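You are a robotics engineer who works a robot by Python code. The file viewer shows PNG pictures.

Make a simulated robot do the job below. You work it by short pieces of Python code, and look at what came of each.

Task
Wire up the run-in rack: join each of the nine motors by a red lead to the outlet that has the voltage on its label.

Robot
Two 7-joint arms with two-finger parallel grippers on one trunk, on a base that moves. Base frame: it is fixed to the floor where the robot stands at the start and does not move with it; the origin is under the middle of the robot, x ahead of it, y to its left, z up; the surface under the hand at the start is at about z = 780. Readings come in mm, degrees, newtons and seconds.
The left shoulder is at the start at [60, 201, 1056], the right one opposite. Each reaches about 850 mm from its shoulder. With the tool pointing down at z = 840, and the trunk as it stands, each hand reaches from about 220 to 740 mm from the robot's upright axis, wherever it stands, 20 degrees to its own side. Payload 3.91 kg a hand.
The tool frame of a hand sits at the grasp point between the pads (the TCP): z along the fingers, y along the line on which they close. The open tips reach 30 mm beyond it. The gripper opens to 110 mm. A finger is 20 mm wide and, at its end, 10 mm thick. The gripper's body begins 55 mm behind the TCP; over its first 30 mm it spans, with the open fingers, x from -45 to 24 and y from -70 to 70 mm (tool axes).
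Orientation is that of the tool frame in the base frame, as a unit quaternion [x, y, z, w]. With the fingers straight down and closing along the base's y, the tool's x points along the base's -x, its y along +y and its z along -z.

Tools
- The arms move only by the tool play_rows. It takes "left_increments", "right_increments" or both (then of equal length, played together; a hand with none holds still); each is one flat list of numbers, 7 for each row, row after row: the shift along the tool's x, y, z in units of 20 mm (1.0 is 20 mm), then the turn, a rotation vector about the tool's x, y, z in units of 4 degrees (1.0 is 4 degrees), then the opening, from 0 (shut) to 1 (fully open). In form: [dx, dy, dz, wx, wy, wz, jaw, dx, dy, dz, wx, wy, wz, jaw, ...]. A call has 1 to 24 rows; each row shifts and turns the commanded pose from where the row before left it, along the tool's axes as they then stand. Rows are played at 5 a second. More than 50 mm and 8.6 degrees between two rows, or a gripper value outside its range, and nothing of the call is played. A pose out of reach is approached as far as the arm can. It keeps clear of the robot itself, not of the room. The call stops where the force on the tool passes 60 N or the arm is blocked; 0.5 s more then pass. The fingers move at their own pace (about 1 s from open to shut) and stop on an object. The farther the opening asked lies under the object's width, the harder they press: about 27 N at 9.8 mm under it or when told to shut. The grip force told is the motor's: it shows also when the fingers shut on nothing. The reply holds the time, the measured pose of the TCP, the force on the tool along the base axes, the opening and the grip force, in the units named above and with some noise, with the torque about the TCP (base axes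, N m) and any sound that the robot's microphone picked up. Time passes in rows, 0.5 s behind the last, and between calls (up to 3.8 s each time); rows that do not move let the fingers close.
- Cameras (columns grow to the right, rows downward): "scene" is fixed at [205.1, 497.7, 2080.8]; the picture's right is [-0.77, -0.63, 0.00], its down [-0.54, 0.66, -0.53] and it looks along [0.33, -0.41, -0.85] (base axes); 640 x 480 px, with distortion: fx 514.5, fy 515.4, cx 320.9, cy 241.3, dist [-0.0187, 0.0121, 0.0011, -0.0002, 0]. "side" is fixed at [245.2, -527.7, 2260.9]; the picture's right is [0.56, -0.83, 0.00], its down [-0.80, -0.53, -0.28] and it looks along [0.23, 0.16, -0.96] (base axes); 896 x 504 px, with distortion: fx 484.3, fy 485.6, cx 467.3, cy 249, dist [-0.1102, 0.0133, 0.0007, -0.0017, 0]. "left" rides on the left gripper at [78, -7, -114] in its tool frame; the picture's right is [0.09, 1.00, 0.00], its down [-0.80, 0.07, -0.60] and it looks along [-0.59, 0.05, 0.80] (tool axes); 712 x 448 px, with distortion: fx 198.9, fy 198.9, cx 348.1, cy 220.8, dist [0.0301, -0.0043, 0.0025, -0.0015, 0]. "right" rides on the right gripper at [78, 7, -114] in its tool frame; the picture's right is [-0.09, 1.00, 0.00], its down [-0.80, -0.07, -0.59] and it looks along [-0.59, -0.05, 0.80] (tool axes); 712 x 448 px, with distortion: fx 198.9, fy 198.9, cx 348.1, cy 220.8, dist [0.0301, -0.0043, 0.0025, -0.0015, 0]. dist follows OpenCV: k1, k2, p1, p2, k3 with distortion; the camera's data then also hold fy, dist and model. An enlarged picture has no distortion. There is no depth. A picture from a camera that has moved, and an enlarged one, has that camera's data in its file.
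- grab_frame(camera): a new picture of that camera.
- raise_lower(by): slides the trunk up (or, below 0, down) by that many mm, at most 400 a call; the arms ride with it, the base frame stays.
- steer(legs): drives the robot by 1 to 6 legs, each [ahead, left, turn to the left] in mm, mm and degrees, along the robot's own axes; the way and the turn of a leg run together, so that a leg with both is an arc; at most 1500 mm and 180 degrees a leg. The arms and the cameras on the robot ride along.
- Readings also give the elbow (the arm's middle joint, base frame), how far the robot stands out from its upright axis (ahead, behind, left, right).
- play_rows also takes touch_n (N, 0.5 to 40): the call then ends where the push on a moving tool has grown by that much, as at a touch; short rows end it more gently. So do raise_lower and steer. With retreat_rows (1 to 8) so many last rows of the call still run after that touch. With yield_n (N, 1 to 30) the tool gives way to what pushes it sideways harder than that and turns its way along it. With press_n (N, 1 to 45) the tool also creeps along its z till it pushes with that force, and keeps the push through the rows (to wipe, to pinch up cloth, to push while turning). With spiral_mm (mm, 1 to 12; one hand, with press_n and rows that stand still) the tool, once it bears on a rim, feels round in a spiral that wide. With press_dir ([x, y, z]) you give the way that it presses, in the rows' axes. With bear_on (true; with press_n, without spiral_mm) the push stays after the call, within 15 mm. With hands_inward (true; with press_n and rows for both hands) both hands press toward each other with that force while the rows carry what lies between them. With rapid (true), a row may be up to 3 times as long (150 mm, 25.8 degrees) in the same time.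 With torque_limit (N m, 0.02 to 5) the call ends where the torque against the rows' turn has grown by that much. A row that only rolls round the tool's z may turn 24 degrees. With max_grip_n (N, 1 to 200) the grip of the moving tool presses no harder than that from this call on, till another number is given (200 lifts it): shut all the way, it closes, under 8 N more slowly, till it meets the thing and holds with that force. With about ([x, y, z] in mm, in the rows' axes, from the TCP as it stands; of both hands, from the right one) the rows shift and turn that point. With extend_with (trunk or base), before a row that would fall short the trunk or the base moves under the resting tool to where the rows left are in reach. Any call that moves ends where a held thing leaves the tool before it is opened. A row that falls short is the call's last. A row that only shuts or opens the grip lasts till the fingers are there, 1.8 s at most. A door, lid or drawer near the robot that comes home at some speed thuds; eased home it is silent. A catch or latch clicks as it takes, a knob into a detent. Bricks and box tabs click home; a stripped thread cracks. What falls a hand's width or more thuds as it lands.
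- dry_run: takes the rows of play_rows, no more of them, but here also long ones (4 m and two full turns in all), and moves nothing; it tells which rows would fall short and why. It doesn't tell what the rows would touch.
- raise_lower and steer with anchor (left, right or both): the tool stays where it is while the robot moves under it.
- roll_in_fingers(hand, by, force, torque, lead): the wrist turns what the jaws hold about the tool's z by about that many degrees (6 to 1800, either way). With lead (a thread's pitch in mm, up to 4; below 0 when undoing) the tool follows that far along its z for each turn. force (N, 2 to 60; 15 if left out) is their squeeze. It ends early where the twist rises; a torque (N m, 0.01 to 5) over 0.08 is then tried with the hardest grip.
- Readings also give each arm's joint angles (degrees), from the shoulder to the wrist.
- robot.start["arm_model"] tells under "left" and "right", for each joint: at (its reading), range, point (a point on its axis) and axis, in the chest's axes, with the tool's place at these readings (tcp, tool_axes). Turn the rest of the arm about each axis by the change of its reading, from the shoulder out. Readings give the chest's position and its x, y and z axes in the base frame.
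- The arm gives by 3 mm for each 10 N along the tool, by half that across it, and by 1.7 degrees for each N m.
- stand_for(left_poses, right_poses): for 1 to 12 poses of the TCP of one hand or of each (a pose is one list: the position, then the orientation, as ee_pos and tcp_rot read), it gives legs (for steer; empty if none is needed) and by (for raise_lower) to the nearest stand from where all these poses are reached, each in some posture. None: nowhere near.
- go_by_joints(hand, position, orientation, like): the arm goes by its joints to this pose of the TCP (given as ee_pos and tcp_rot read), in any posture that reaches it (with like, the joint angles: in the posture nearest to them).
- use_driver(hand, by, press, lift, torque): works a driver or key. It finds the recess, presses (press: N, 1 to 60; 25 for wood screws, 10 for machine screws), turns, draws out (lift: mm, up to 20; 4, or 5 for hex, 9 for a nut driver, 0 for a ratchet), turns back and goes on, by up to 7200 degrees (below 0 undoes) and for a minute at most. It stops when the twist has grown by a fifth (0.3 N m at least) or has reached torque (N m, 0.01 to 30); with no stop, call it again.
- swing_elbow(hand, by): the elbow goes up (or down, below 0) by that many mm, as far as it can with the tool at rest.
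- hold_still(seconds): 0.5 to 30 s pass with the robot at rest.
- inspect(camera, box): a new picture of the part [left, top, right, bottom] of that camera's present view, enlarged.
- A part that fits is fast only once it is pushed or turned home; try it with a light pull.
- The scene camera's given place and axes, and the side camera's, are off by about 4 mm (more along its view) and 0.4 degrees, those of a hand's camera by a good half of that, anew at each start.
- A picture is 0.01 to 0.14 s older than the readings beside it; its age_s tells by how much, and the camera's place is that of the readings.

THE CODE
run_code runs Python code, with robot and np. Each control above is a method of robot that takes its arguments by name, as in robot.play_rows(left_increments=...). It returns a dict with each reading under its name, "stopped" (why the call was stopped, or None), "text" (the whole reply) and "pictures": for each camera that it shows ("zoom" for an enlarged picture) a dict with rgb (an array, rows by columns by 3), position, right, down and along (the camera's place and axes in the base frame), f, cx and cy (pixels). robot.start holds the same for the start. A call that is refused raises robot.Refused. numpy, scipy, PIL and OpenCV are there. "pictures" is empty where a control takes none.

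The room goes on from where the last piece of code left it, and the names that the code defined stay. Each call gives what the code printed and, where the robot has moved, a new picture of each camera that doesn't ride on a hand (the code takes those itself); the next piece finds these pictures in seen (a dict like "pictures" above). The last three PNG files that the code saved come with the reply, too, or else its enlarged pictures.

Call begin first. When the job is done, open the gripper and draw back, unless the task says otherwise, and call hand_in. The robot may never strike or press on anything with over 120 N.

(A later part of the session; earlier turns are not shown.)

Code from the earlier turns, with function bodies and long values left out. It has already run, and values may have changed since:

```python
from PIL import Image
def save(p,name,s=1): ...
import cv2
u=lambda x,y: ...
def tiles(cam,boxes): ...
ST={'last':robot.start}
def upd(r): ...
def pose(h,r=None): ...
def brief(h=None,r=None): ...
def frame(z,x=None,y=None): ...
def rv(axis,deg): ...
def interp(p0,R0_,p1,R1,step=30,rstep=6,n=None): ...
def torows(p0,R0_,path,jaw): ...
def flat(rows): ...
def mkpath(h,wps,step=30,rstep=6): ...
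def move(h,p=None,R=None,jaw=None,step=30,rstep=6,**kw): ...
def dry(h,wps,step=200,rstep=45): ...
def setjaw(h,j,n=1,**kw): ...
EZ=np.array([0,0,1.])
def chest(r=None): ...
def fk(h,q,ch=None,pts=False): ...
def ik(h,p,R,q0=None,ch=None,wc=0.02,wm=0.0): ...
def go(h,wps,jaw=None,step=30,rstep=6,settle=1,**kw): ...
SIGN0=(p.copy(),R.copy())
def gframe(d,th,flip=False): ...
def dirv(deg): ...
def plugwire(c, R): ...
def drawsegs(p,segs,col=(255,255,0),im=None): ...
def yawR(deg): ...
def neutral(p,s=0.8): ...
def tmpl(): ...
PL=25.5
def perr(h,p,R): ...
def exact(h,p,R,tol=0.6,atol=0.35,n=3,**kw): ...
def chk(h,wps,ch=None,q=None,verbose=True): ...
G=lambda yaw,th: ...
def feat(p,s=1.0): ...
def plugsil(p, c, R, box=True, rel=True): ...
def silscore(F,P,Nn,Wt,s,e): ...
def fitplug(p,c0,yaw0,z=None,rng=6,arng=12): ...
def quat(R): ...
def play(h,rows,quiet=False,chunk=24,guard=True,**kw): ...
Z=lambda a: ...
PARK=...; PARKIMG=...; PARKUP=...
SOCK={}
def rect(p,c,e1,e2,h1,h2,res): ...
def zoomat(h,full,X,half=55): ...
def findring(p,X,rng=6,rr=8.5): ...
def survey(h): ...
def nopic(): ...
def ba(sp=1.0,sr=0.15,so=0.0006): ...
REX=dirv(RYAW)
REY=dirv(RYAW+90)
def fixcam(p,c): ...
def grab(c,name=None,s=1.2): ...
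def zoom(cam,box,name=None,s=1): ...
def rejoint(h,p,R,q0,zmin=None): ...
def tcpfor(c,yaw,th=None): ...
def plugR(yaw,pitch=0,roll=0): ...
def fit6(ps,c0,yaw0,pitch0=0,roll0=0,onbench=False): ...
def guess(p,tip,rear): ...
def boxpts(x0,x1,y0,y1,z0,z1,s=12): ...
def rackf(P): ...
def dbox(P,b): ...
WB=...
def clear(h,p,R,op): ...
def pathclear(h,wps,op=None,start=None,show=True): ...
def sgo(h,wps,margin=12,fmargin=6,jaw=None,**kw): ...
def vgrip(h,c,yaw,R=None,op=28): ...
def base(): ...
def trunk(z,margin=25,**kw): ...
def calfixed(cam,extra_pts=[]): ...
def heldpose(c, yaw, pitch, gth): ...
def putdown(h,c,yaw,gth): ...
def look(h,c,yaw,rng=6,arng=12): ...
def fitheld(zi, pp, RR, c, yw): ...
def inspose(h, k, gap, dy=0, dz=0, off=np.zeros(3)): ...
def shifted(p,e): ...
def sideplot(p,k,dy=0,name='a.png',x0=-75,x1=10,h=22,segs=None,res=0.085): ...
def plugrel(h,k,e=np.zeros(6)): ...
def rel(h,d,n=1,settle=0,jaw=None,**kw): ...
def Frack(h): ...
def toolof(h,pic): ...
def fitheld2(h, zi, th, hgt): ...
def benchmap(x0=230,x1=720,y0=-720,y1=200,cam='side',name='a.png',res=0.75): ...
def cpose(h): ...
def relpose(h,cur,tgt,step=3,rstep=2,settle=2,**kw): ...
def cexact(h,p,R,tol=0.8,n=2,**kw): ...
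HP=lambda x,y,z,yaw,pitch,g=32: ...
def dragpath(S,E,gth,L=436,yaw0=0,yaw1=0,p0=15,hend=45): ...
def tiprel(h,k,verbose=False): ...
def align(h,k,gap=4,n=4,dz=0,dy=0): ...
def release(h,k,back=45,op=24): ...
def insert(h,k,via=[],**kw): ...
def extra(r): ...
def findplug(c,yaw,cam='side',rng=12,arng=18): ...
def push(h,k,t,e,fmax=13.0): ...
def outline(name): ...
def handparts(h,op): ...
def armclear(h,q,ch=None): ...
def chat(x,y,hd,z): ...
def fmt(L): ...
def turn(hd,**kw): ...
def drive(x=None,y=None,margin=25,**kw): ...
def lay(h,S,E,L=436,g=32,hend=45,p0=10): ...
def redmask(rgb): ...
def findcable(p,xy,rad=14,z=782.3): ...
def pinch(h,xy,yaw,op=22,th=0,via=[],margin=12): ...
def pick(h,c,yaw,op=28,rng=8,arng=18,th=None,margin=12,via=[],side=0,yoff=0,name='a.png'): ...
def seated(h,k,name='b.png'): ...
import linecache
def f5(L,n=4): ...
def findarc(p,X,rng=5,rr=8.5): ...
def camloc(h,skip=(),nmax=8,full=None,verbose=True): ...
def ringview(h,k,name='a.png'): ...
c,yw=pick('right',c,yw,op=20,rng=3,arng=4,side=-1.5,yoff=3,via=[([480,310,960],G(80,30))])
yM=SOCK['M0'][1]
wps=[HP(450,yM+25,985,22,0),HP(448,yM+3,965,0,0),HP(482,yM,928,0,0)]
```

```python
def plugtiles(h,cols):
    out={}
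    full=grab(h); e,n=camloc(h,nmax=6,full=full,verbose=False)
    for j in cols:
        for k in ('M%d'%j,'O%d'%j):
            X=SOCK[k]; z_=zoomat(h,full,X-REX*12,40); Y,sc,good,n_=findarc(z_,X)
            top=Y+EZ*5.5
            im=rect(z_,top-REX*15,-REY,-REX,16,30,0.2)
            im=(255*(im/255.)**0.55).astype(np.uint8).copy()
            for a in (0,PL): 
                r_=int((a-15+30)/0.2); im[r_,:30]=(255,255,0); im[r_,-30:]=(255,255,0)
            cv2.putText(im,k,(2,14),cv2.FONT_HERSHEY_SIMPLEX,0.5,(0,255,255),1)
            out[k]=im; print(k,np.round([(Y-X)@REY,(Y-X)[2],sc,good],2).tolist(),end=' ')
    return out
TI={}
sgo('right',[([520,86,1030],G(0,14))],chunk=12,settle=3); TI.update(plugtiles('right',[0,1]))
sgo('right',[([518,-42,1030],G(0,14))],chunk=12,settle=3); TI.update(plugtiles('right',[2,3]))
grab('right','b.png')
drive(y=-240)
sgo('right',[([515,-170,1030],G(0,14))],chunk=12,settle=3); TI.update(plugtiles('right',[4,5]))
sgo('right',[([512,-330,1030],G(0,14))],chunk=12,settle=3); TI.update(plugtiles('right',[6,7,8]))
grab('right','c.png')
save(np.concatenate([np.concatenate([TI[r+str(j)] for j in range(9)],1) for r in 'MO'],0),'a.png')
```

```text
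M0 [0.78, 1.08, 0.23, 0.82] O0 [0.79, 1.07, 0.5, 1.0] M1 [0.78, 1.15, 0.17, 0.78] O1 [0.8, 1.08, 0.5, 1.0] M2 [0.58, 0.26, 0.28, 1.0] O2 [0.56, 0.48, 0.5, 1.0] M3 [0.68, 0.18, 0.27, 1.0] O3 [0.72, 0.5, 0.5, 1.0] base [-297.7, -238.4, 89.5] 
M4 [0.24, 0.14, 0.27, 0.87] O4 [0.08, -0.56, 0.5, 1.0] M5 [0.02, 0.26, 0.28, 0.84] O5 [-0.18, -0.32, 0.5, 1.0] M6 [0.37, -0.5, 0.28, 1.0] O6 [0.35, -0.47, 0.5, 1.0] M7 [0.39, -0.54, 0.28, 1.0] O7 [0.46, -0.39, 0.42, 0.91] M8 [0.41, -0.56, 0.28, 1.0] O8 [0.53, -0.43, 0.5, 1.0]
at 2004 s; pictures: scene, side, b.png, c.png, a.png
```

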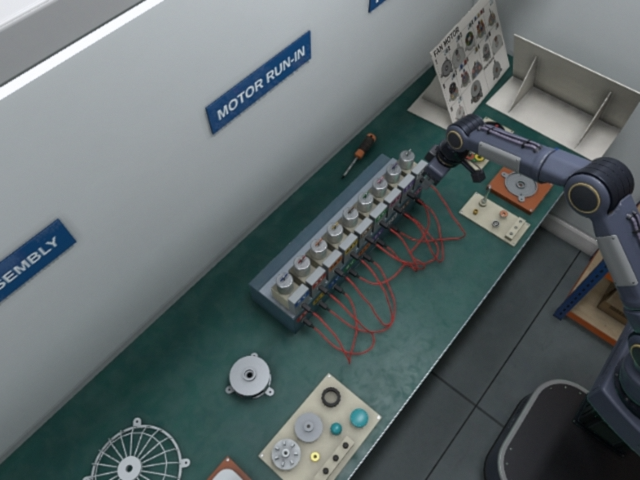

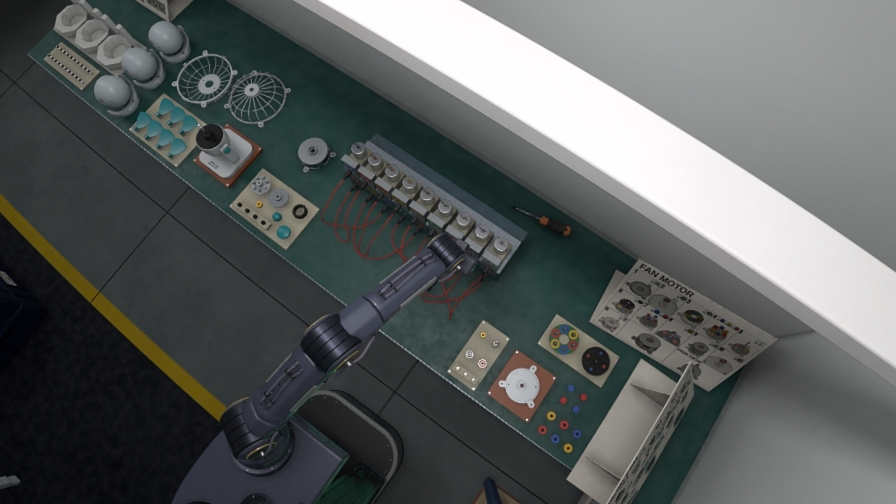

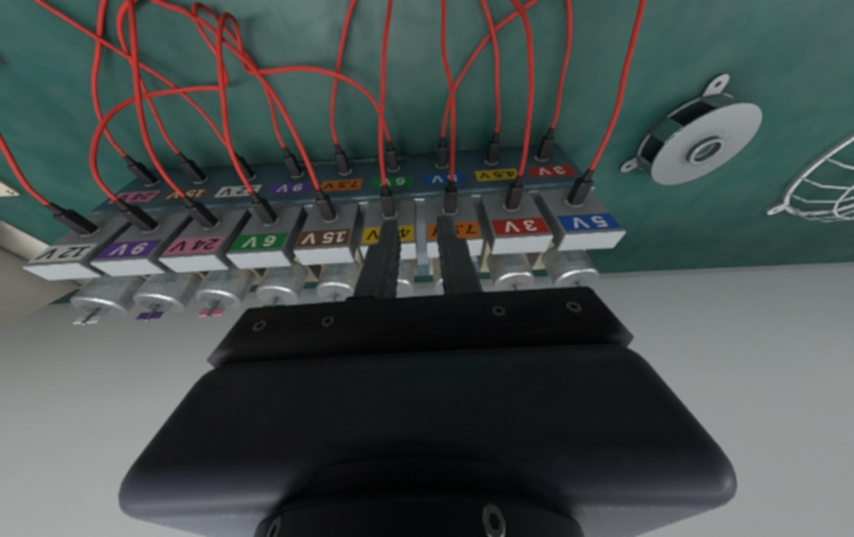

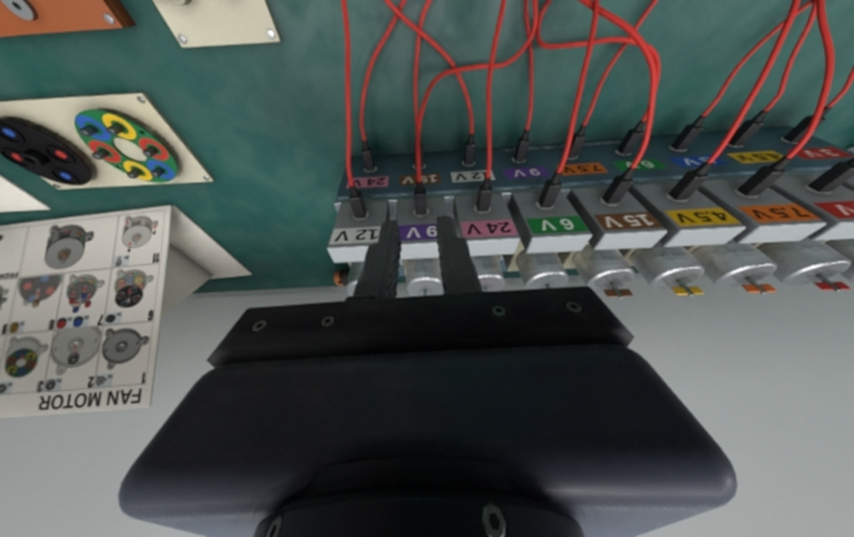

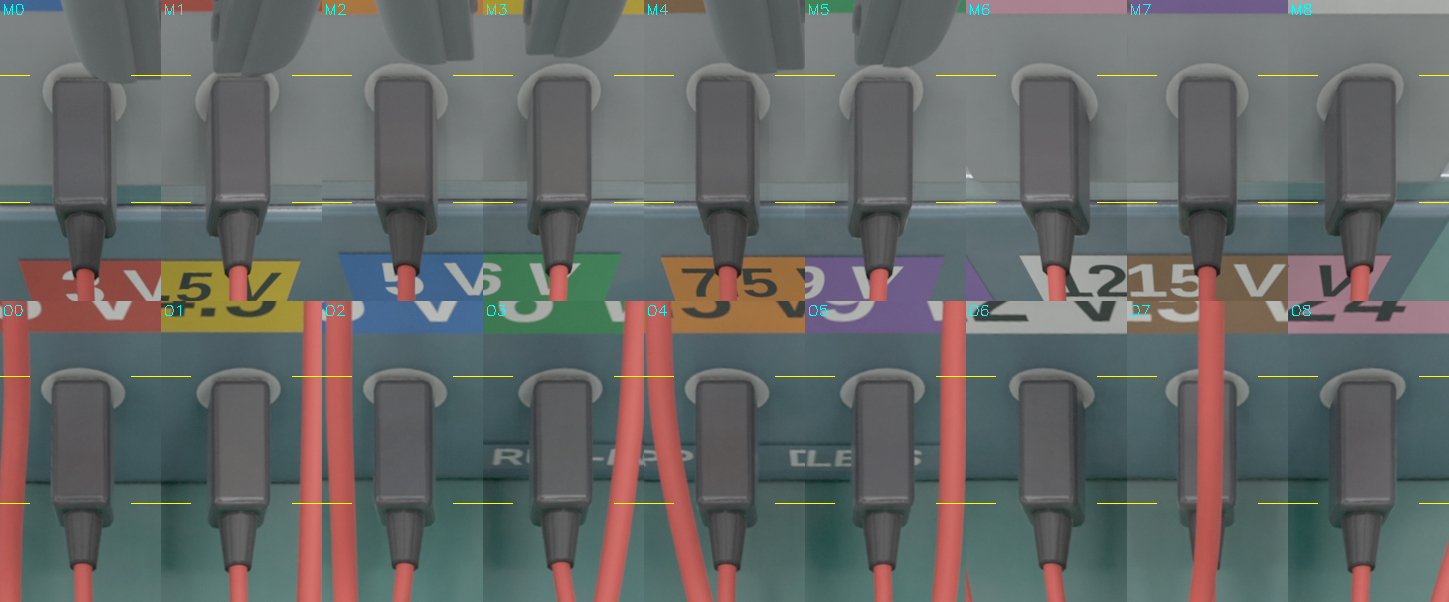

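```python
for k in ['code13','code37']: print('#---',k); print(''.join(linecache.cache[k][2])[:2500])
print(np.round(SIGN0[1],3)); print(robot.start['pictures'].keys())
print(ST['last']['text'])
P0={c_:fixcam(dict(robot.start['pictures'][c_]),c_) for c_ in ('scene','side')}
a=Image.fromarray(P0['scene']['rgb'][170:420,280:520]).resize((720,750),Image.LANCZOS); a.save('a.png')
a=Image.fromarray(P0['side']['rgb'][120:350,250:520]).resize((810,690),Image.LANCZOS); a.save('b.png')
zoom('scene',[470,10,640,170],'c.png');
```

```text
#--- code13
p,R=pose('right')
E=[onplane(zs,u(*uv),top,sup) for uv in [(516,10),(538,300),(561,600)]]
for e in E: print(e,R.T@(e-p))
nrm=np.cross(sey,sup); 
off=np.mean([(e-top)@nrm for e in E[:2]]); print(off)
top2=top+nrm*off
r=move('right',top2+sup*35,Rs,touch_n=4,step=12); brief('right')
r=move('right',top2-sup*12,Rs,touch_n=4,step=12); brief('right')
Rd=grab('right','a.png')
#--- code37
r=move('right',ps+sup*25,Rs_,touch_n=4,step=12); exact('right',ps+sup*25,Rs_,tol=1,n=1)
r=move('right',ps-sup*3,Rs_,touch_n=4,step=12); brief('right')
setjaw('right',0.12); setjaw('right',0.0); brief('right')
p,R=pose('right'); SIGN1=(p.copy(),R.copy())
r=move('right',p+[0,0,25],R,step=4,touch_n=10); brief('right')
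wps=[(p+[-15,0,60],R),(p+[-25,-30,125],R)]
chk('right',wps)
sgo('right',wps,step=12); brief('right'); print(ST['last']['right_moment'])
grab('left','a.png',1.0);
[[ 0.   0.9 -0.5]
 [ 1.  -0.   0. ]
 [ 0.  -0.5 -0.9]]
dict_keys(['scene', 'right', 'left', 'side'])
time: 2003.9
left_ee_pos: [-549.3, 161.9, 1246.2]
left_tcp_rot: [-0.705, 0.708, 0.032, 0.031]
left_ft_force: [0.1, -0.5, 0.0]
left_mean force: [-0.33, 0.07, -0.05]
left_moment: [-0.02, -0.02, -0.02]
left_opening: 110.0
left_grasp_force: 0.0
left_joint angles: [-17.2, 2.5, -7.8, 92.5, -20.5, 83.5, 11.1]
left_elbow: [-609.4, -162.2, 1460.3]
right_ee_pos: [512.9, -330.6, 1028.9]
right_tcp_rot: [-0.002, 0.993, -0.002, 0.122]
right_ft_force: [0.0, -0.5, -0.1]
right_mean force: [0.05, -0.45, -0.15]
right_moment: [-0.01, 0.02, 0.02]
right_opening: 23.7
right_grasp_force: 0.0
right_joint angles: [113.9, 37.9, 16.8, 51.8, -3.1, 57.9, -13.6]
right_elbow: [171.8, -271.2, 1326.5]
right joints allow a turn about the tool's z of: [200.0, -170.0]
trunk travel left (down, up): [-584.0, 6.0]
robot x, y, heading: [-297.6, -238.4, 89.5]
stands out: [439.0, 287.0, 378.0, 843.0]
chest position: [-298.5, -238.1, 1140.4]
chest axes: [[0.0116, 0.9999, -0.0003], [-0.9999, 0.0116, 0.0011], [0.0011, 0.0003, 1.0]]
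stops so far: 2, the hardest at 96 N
at 2004 s; pictures: a.png, b.png, c.png
```

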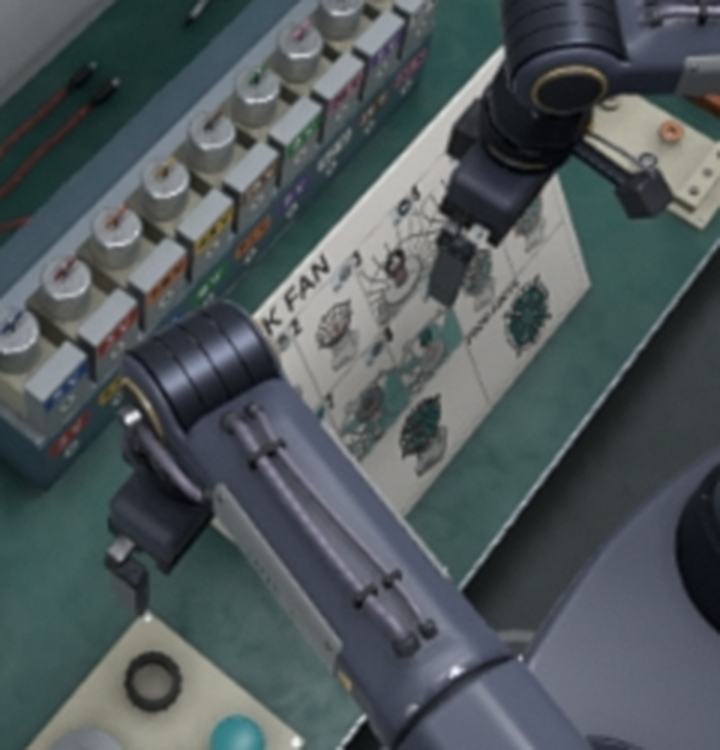

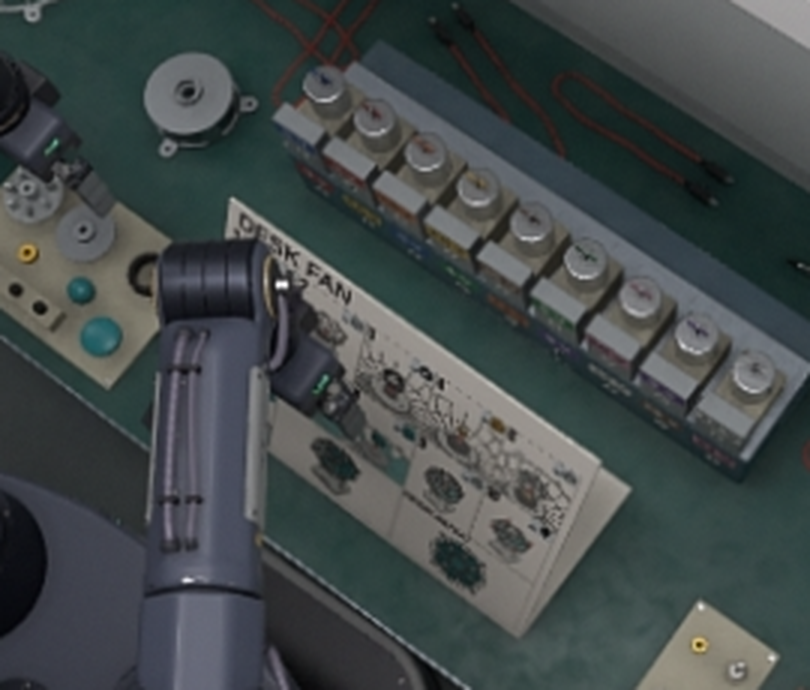

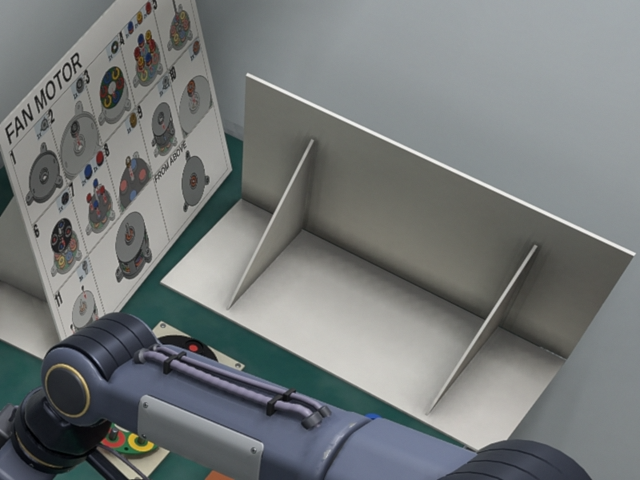

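```python
sgo('right',[([470,-300,1090],G(0,14)),([400,-230,1180],G(0,5))],chunk=12)
drive(y=-115)
b=base(); Zb=rv([0,0,1],b[2])
# arm round to the front of the robot on an arc, at z=1200
wps=[]
for a,r_ in [(-75,640),(-62,600),(-48,560),(-35,520)]:
    wps.append((np.r_[b[:2],0]+Zb@np.array([r_*np.cos(np.radians(a)),r_*np.sin(np.radians(a)),1200]),G(b[2]+a+35,0)))
print([np.round(w[0]) for w in wps]); chk('right',wps)
sgo('right',wps,chunk=12); brief('right'); print(ST['last']['stands out'])
```

```text
base [-300.0, -116.3, 89.6] 
[array([ 319.,   45., 1200.]), array([ 232.,  162., 1200.]), array([ 119.,  255., 1200.]), array([   1.,  308., 1200.])]
margin 31 at 12/13 [ 33.  13.  40.  90. -28.  84.  11.] end [ 33.  13.  40.  90. -28.  84.  11.]
right t=2014 p [   1.8  306.4 1201.5] z [ 0.003 -0.    -1.   ] x [-0.008 -1.    -0.   ] F [ 0.2 -0.3  1.4] open 23.7 grip 0.2 q [ 47  16  59  90 -33  87  15] stop: None
[472.0, 287.0, 380.0, 450.0]
at 2014 s; pictures: scene, side
```

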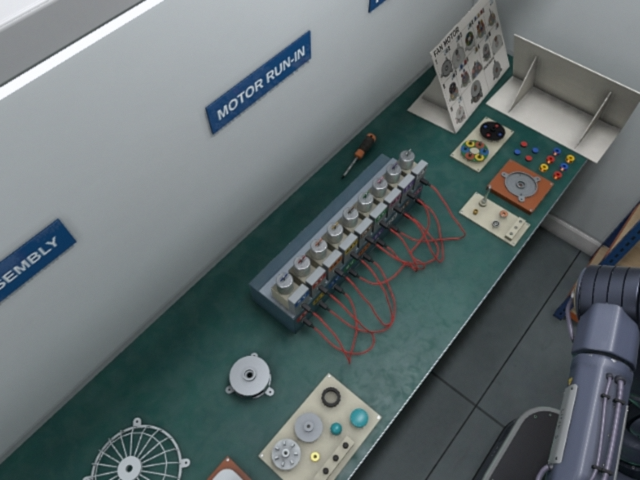

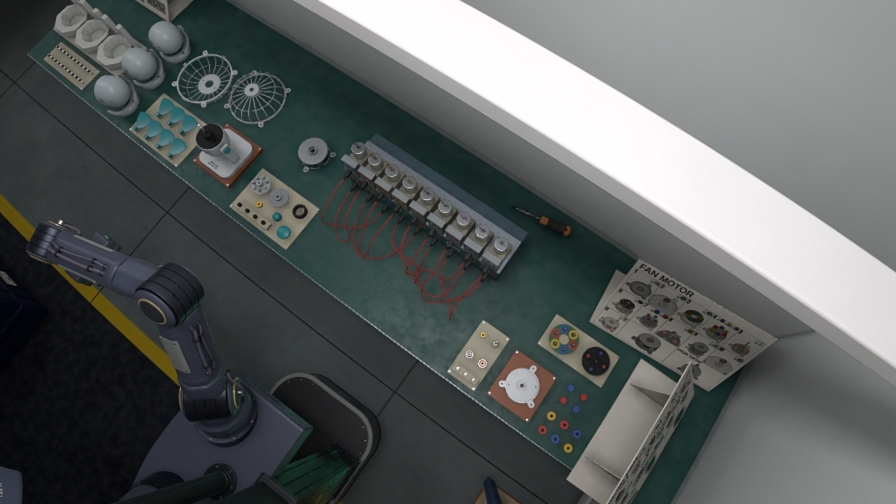

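```python
turn(0); brief()
b=base()
sgo('left',[([b[0]+380,b[1]+410,1235],G(0,0))],chunk=12); brief('left')
drive(x=-5,y=-274); brief(); print(ST['last']['stands out'],ST['last']['right_elbow'],chest()[0])
q,e,m=ik('right',*PARKUP,q0=[50,40,10,70,-20,70,-10],wm=0.3); print(np.round(q),e,m)
q,e,m=ik('right',*PARK,q0=q,wm=0.3); print(np.round(q),e,m)
```

```text
base [-297.2, -119.1, -2.1] 
left t=2019 p [ 110.5  123.9 1246.3] z [ 0.088  0.001 -0.996] x [-0.996  0.028 -0.088] F [-0.1  0.2 -0.5] open 110.0 grip 0.1 q [-17   2  -8  92 -20  84  11] stop: None
right t=2019 p [ 116.6 -428.3 1201.6] z [ 0.002 -0.    -1.   ] x [-0.999  0.034 -0.002] F [-0.7 -0.5  0.4] open 23.7 grip 0.1 q [ 47  16  59  90 -33  87  15] stop: None
left t=2020 p [  81.7  292.7 1233.8] z [-0.002 -0.002 -1.   ] x [-1.     0.     0.002] F [ 0.4 -0.3 -0.5] open 110.0 grip 0.0 q [ -2   2 -21  84 -18  87 -18] stop: None
base [-8.9, -271.6, -2.1] 
left t=2023 p [ 371.   139.2 1234.5] z [-0.002  0.    -1.   ] x [-1.     0.     0.002] F [-0.3  0.5 -0.5] open 110.0 grip 0.1 q [ -2   2 -21  84 -18  87 -18] stop: None
right t=2023 p [ 405.2 -582.1 1201.1] z [ 0.002 -0.    -1.   ] x [-0.999  0.034 -0.002] F [-0.4  0.2  0.5] open 23.7 grip 0.0 q [ 46  16  59  90 -33  87  15] stop: None
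[473.0, 287.0, 493.0, 450.0] [99.8, -651.4, 1423.2] [  -9.5 -270.6 1140.4]
[ 38.  26.   3.  74. -50.  57. -16.] 0.0007601913225493154 58.26450554374041
[ 43.  35.   2.  70. -51.  49. -16.] 4.6905082498293305e-05 65.79275587707757
at 2023 s; pictures: scene, side
```

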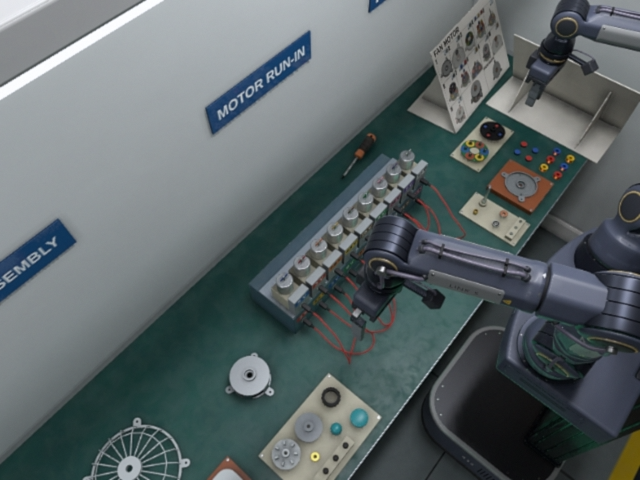

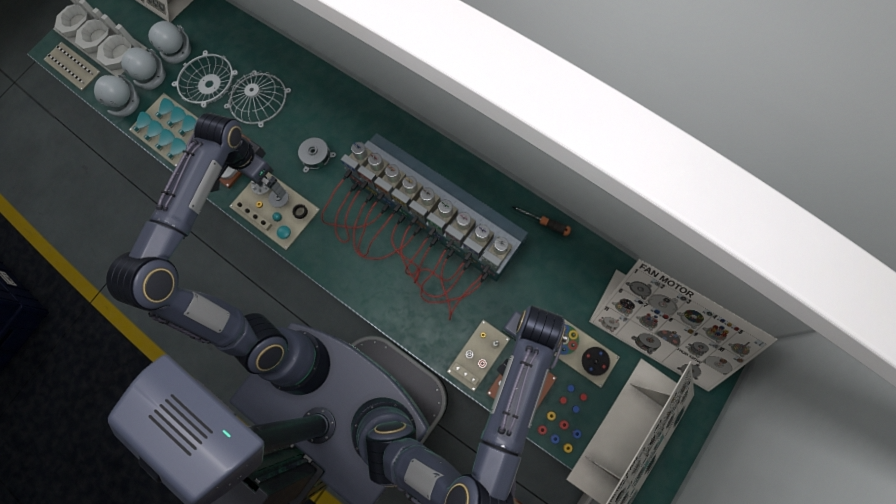

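```python
rejoint('right',[415,-720,1190],G(0,0),[32,12,0,88,0,80,-30],zmin=1150); brief('right')
sb=WB.pop('parked sign')
wps=[([400,-860,1160],rv([1,0,0],-15)@G(0,0)),PARKUP]
print([np.round(w[1][:,2],2) for w in wps])
chk('right',wps); sgo('right',wps,jaw=0.45,chunk=12,step=20,settle=3); brief('right'); print(ST['last']['right_elbow'])
exact('right',*PARKUP,tol=1,n=1)
zs=zoom('right',[240,60,460,260])
save(np.concatenate([zs['rgb'],PARKIMG['rgb']],1),'a.png'); grab('right','b.png');
```

```text
rejoint [ 19.  16.   1.  76. -19.  82. -19.] err 0.0 tool box [ 403.8 -720.  1184.5] [ 417.8 -581.1 1202.4]

right t=2025 p [ 414.2 -720.  1191.5] z [-0.002  0.    -1.   ] x [-1.     0.     0.002] F [-0.9  0.7 -0.3] open 23.7 grip 0.2 q [ 22  15   4  76 -20  83 -19] stop: None
[array([ 0. , -0.3, -1. ]), array([-0. , -0.5, -0.9])]
margin 35 at 0/5 [ 24.  17.   1.  74. -24.  80. -23.] end [ 30.  27. -10.  74. -43.  54. -19.]
right t=2029 p [ 396.5 -924.7 1103.4] z [-0.014 -0.498 -0.867] x [-1.     0.027  0.001] F [0.1 0.6 0.4] open 49.9 grip 0.1 q [ 30  26  -9  74 -43  54 -19] stop: None
[164.7, -651.7, 1397.6]
at 2030 s; pictures: scene, side, a.png, b.png
```

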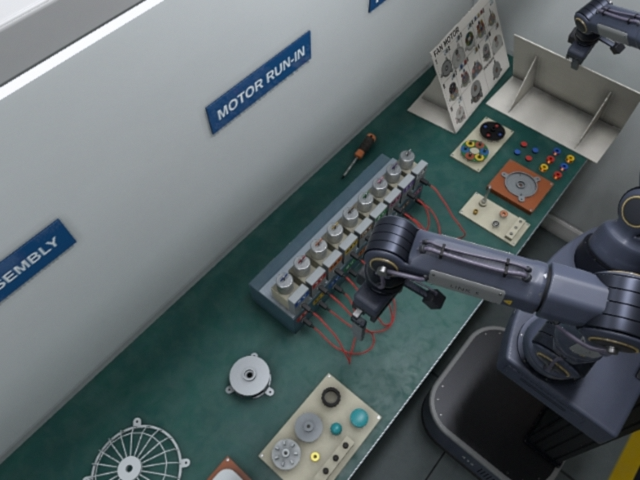

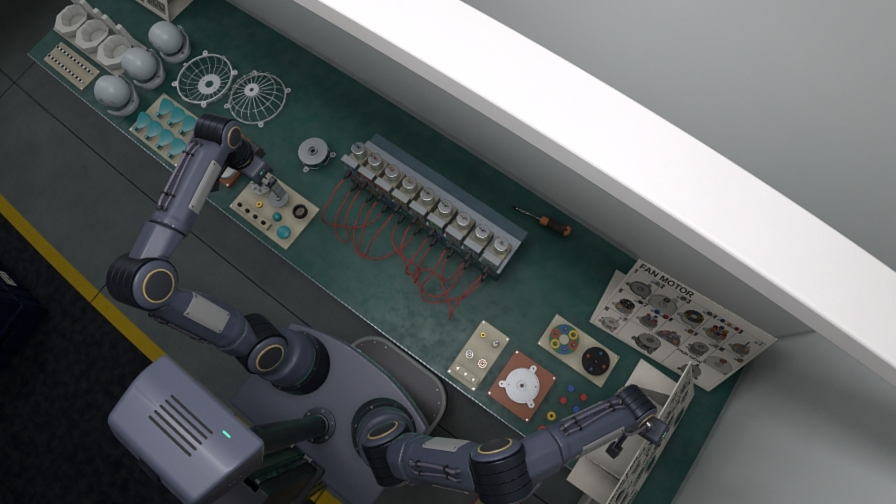

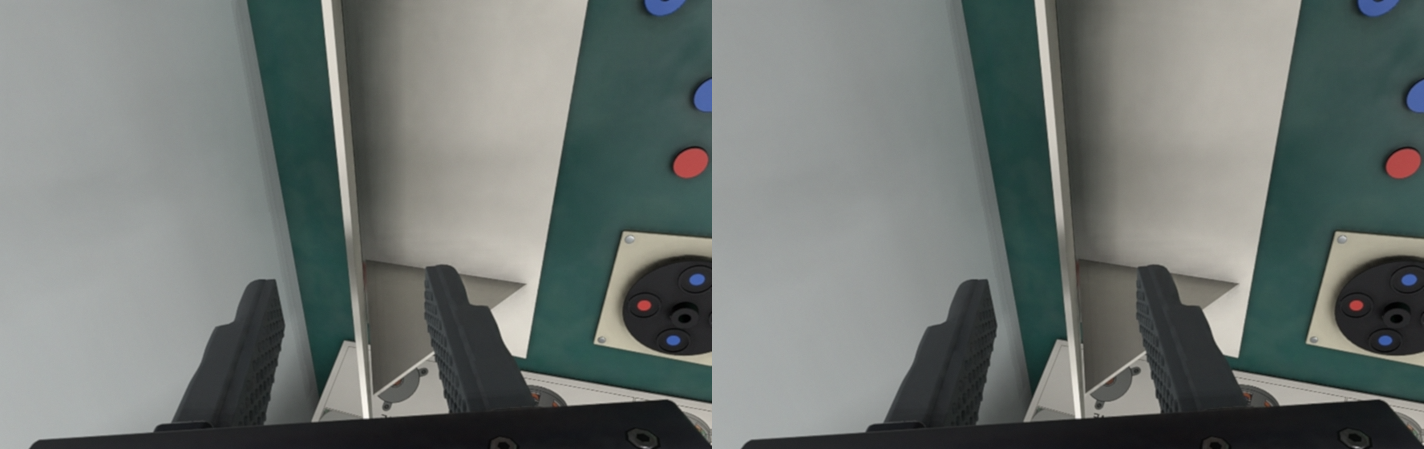

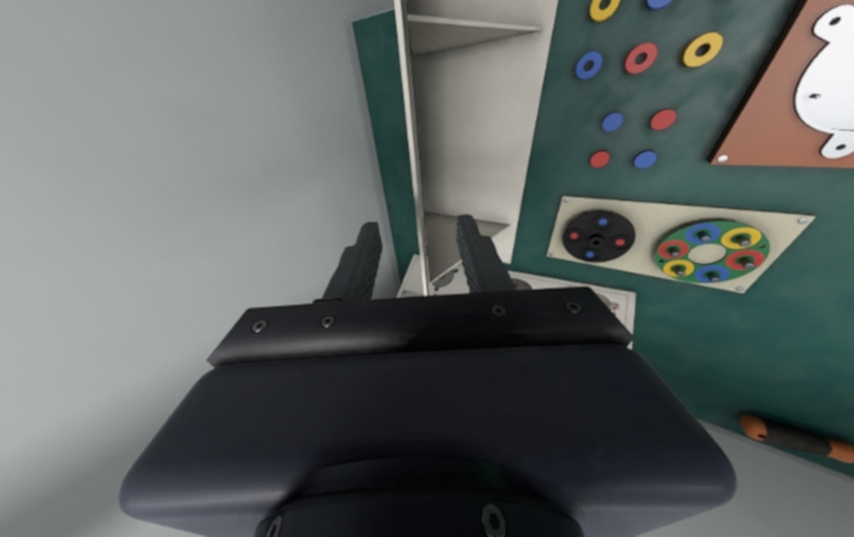

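```python
pp,Rp=PARK
r=move('right',pp-Rp[:,2]*25,Rp,touch_n=4,step=12); exact('right',pp-Rp[:,2]*25,Rp,tol=1,n=1)
r=move('right',pp+Rp[:,2]*1,Rp,touch_n=4,step=12); brief('right')
assert not r['stopped']
setjaw('right',0.12); setjaw('right',0.0); upd(robot.hold_still(seconds=1)); brief('right')
GR=cpose('right'); print(GR[0], ST['last']['right_mean force'])
p,R=pose('right')
r=move('right',p+[0,0,25],R,step=4,touch_n=10); brief('right')
upd(robot.hold_still(seconds=1)); print(ST['last']['right_mean force'],ST['last']['right_moment'])
grab('right','a.png');
```

```text
right t=2035 p [ 394.2 -967.7 1033.3] z [-0.022 -0.505 -0.863] x [-0.999  0.036  0.005] F [-0.7 -0.4  0.8] open 49.9 grip 0.2 q [ 35  35 -11  70 -42  46 -20] stop: None
right t=2038 p [ 394.2 -967.8 1033.3] z [-0.024 -0.5   -0.866] x [-0.999  0.035  0.007] F [-0.5  0.   0.3] open 2.8 grip 26.9 q [ 36  35 -10  70 -42  46 -20] stop: None
[ 393.6 -966.7 1034. ] [0.11, -0.12, -0.07]
right t=2040 p [ 395.2 -968.4 1058.2] z [-0.024 -0.5   -0.866] x [-0.999  0.037  0.007] F [ 0.  -0.7 -2.1] open 2.8 grip 27.0 q [ 35  33 -10  69 -41  49 -22] stop: None
[0.04, -0.07, -2.93] [0.17, -0.01, 0.01]
at 2041 s; pictures: scene, side, a.png
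```

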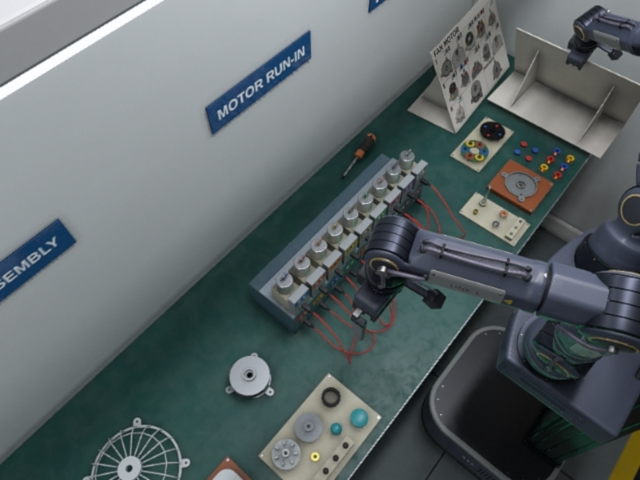

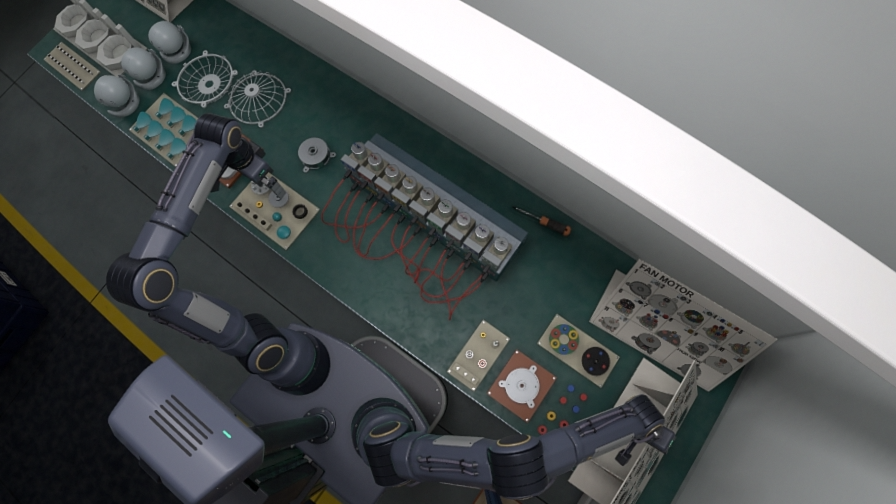

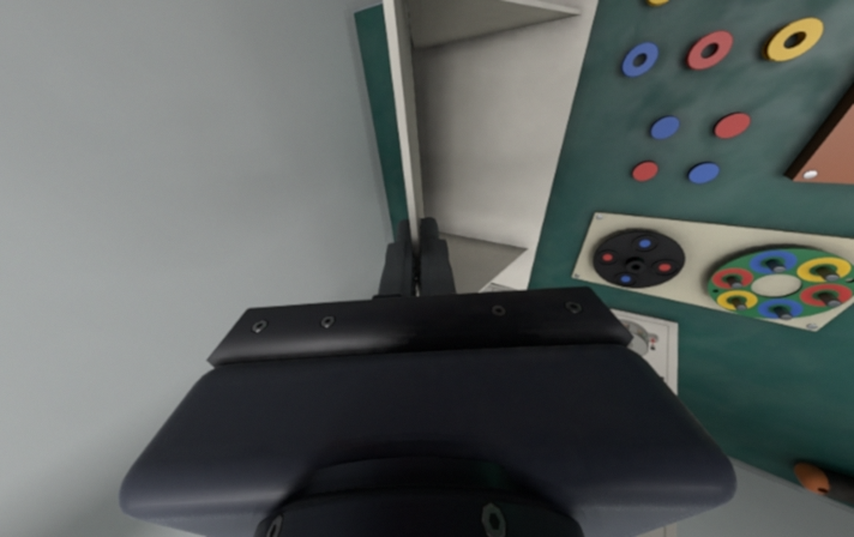

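```python
Rg=GR[1]; x0_=SIGN0[1][:,0]; xg=Rg[:,0]
dyaw=np.degrees(np.arctan2(x0_[1],x0_[0])-np.arctan2(xg[1],xg[0])); dyaw=(dyaw+180)%360-180; print(dyaw)
RS=Z(dyaw)@Rg; print(np.round(RS.T,3).tolist(),np.round(SIGN0[1].T,3).tolist())
wps=[([395,-965,1162],Rg),([415,-880,1162],Z(65)@RS),([425,-760,1162],Z(25)@RS),([415,-620,1162],RS)]
chk('right',wps)
sgo('right',wps,step=14,rstep=3,chunk=12); brief('right'); print(ST['last']['right_moment'],ST['last']['right_elbow'])
wps=[([400,-450,1162],RS),([400,-280,1162],RS)]; chk('right',wps)
zoom('scene',[380,0,640,300],'b.png',1.1);
```

```text
-89.73925778643247
[[0.033, 0.999, 0.007], [0.864, -0.025, -0.502], [-0.502, 0.022, -0.865]] [[0.033, 0.999, 0.002], [0.866, -0.028, -0.499], [-0.499, 0.018, -0.867]]
margin 10 at 9/10 [-18.  38. -44.  68.  -3. 105.  70.] end [-18.  38. -44.  68.  -3. 105.  70.]
right t=2051 p [ 413.  -618.9 1161.7] z [-0.503  0.01  -0.864] x [ 0.023  1.    -0.002] F [ 0.5  0.5 -2.4] open 2.8 grip 27.3 q [ -5  32 -18  70 -15 106  81] stop: None
[0.04, -0.14, 0.0] [211.5, -568.4, 1416.1]
margin 11 at 0/6 [-13.  32. -21.  74. -11. 104.  87.] end [-38.  45. -15.  69.   7. 102. 119.]
at 2051 s; pictures: scene, side, b.png
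```

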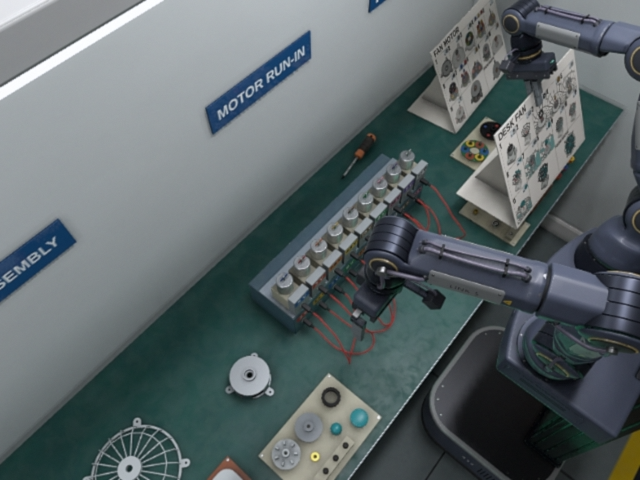

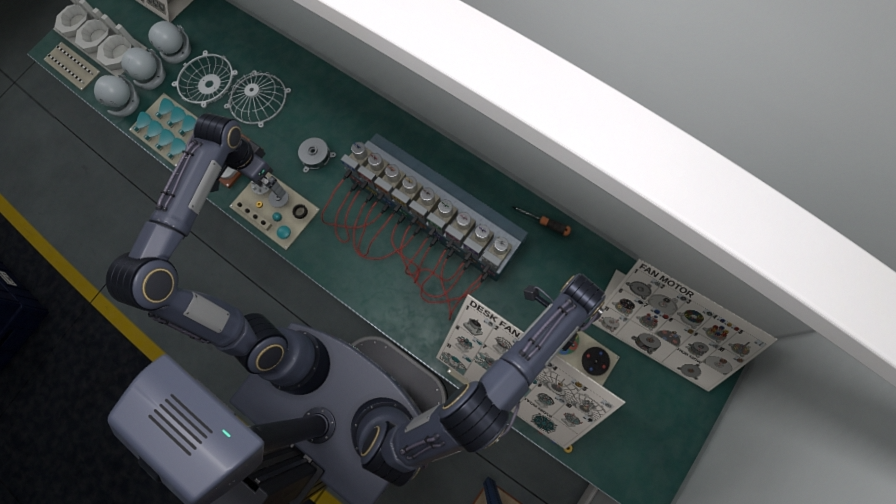

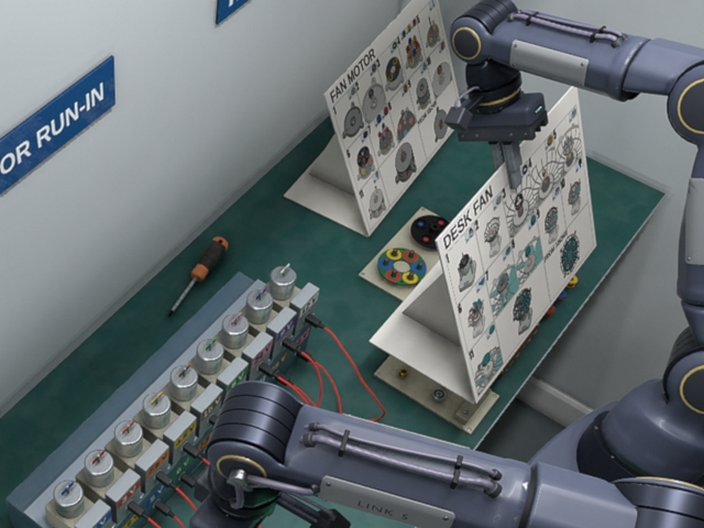

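```python
sgo('right',[([402,-450,1162],RS),([402,-340,1162],RS)],step=14,chunk=12); brief('right')
b=base(); p,R=pose('right')
drive(x=b[0]+(350-p[0]),y=b[1]+(-119.5-p[1])); brief(); print(ST['last']['right_moment'])
wps=[([440,300,1130],G(-45,10)),([470,230,1000],G(-90,22))]
chk('left',wps); sgo('left',wps,chunk=12,settle=3); brief('left')
grab('left','a.png');
```

```text
right t=2058 p [ 402.8 -339.2 1160.8] z [-0.498  0.027 -0.867] x [0.038 0.999 0.009] F [-0.2 -0.2 -1.7] open 2.8 grip 27.5 q [-29  40  -9  74   0 101 116] stop: None
base [-66.3, -47.9, -1.8] 
left t=2060 p [ 315.2  363.9 1234.1] z [-0.002 -0.002 -1.   ] x [-1.    -0.004  0.002] F [-0.1 -0.1  0.1] open 110.0 grip 0.1 q [ -2   2 -21  84 -18  87 -18] stop: None
right t=2060 p [ 350.1 -114.3 1160.4] z [-0.497  0.028 -0.867] x [0.038 0.999 0.01 ] F [ 0.2 -0.1 -3.2] open 2.8 grip 26.7 q [-29  40  -9  74   0 101 116] stop: None
[0.01, -0.14, -0.01]
margin 35 at 0/8 [ -1.   6. -20.  86. -15.  80. -27.] end [  19.   39.    3.   81.    0.   60. -105.]
left t=2064 p [ 469.5  230.2 1001.4] z [-0.001 -0.375 -0.927] x [ 0.003  0.927 -0.375] F [ 1.  -0.2 -0.1] open 110.0 grip 0.0 q [  18   39    1   81    2   60 -106] stop: None
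at 2064 s; pictures: scene, side, a.png
```

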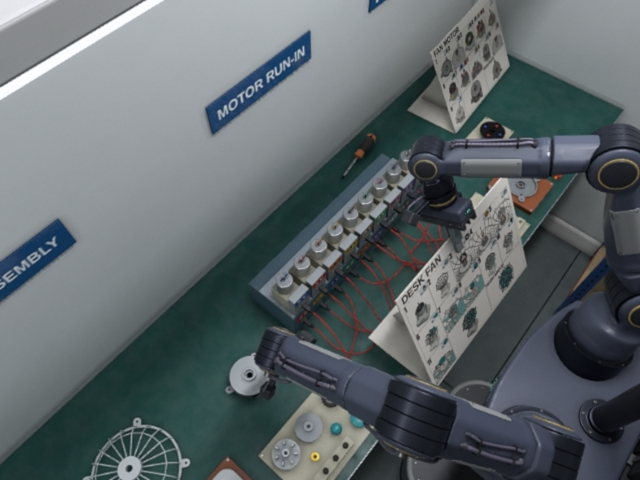

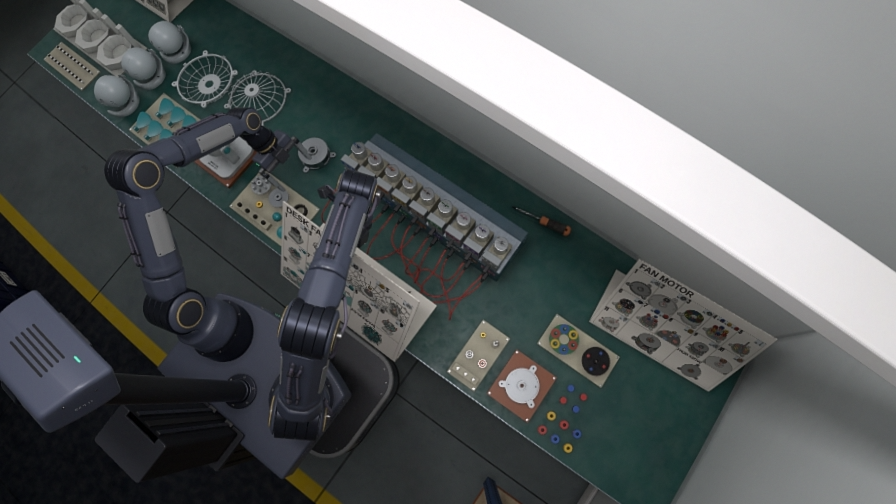

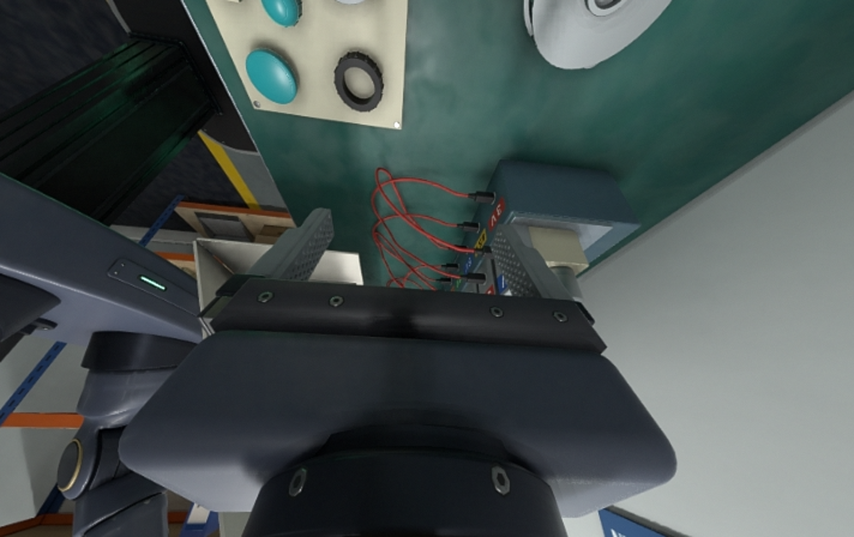

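```python
wps=[([475,200,935],G(-90,64))]; chk('left',wps); sgo('left',wps,chunk=12,settle=2); brief('left'); print(fmt(armclear('left',ST['last']['left_joint angles'])))
sgo('right',[([347,-119.5,1050],RS)],step=10,settle=2); brief('right')
exact('right',np.array([347,-119.5,1046.]),RS,tol=1,n=1)
upd(robot.hold_still(seconds=1)); print(ST['last']['right_mean force'],ST['last']['right_moment'])
zoom('left',[190,90,500,250],'a.png')
r=move('right',[347,-119.5,1033],RS,step=1.2,touch_n=2.5); brief('right')
upd(robot.hold_still(seconds=1)); print(ST['last']['right_mean force'],ST['last']['right_moment'],cpose('right')[0])
zoom('left',[190,90,500,250],'b.png');
```

```text
margin 42 at 2/3 [  42.   62.   23.   68.   20.   73. -125.] end [  42.   62.   23.   68.   20.   73. -125.]
left t=2066 p [474.1 198.7 935.4] z [-0.001 -0.898 -0.44 ] x [-0.004  0.44  -0.898] F [-0.1  0.5 -0.1] open 110.0 grip 0.0 q [  39   61   16   68   26   74 -129] stop: None
forearm/fan head 76, forearm/fan motor 161
right t=2069 p [ 346.8 -120.2 1048.4] z [-0.502  0.02  -0.865] x [0.036 0.999 0.002] F [-0.8  0.7 -2.6] open 2.8 grip 26.8 q [-26  47 -10  84   0  84 113] stop: None
[-0.03, -0.1, -2.74] [0.0, -0.19, 0.01]
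right t=2073 p [ 348.1 -118.9 1034.2] z [-0.504  0.021 -0.864] x [0.027 1.    0.009] F [ 0.1 -0.8 -2.9] open 2.8 grip 26.6 q [-26  48 -10  85   0  82 112] stop: None
[-0.09, 0.24, -3.01] [0.03, -0.16, -0.04] [ 347.3 -118.4 1035.5]
at 2074 s; pictures: scene, side, a.png, b.png
```

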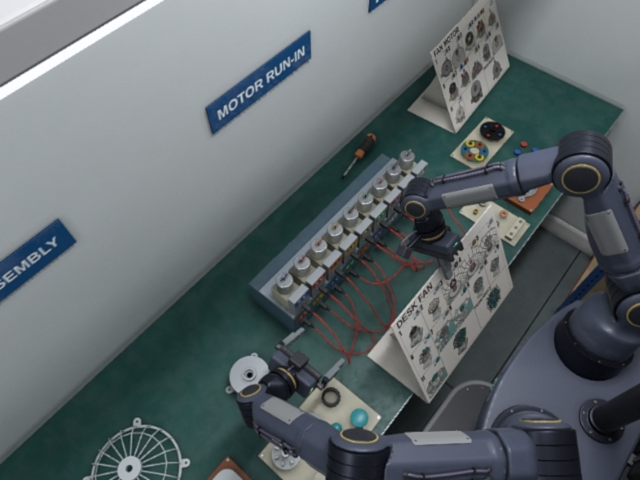

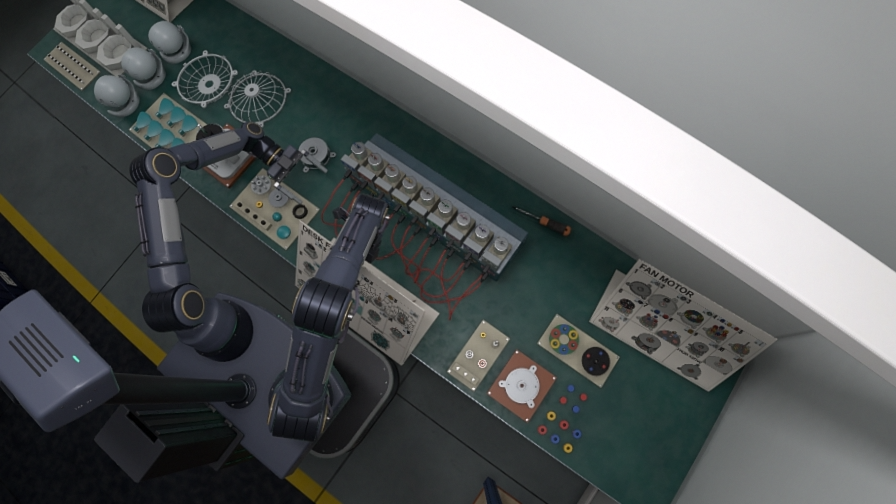

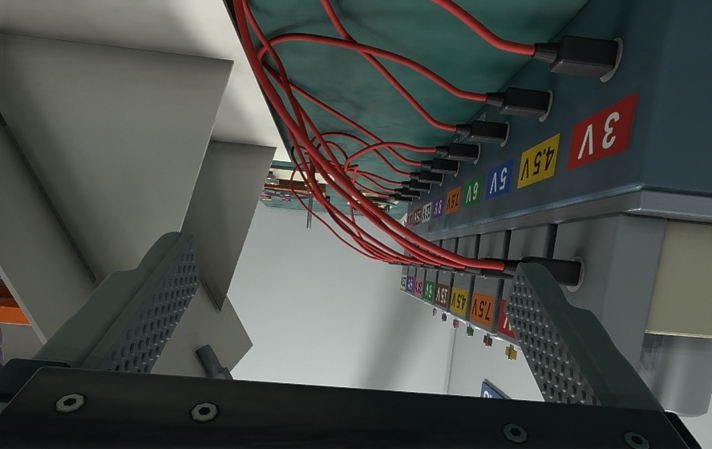

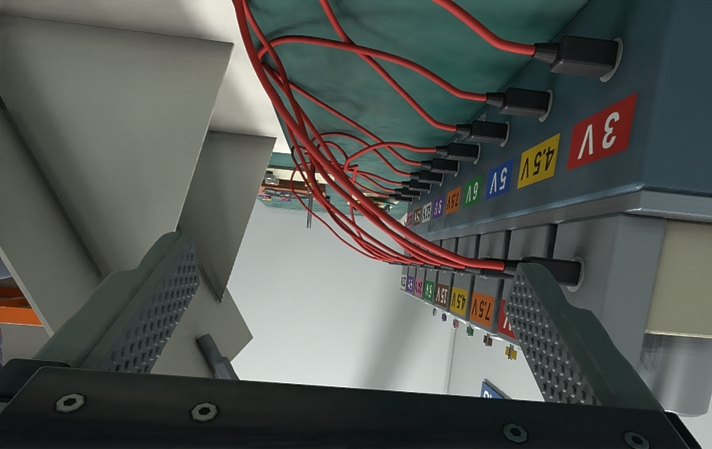

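```python
for i in range(8):
    r=rel('right',[0,0,-0.8],n=1,settle=5,quiet=True)
    F=ST['last']['right_mean force']; print(np.round(cpose('right')[0],1),F,ST['last']['right_moment'])
    if F[2]>-1.2: break
z=zoom('left',[170,20,480,215]); save(z['rgb'][::-1,::-1].copy(),'a.png',1.3)
```

```text
[ 346.9 -118.7 1035.2] [0.09, 0.02, -2.46] [-0.01, -0.16, 0.02]
[ 346.9 -118.7 1035.2] [0.29, -0.19, -2.94] [-0.02, -0.14, 0.0]
[ 346.7 -119.  1033.9] [-0.12, 1.0, 0.16] [-0.11, -0.19, 0.03]
at 2078 s; pictures: scene, side, a.png
```

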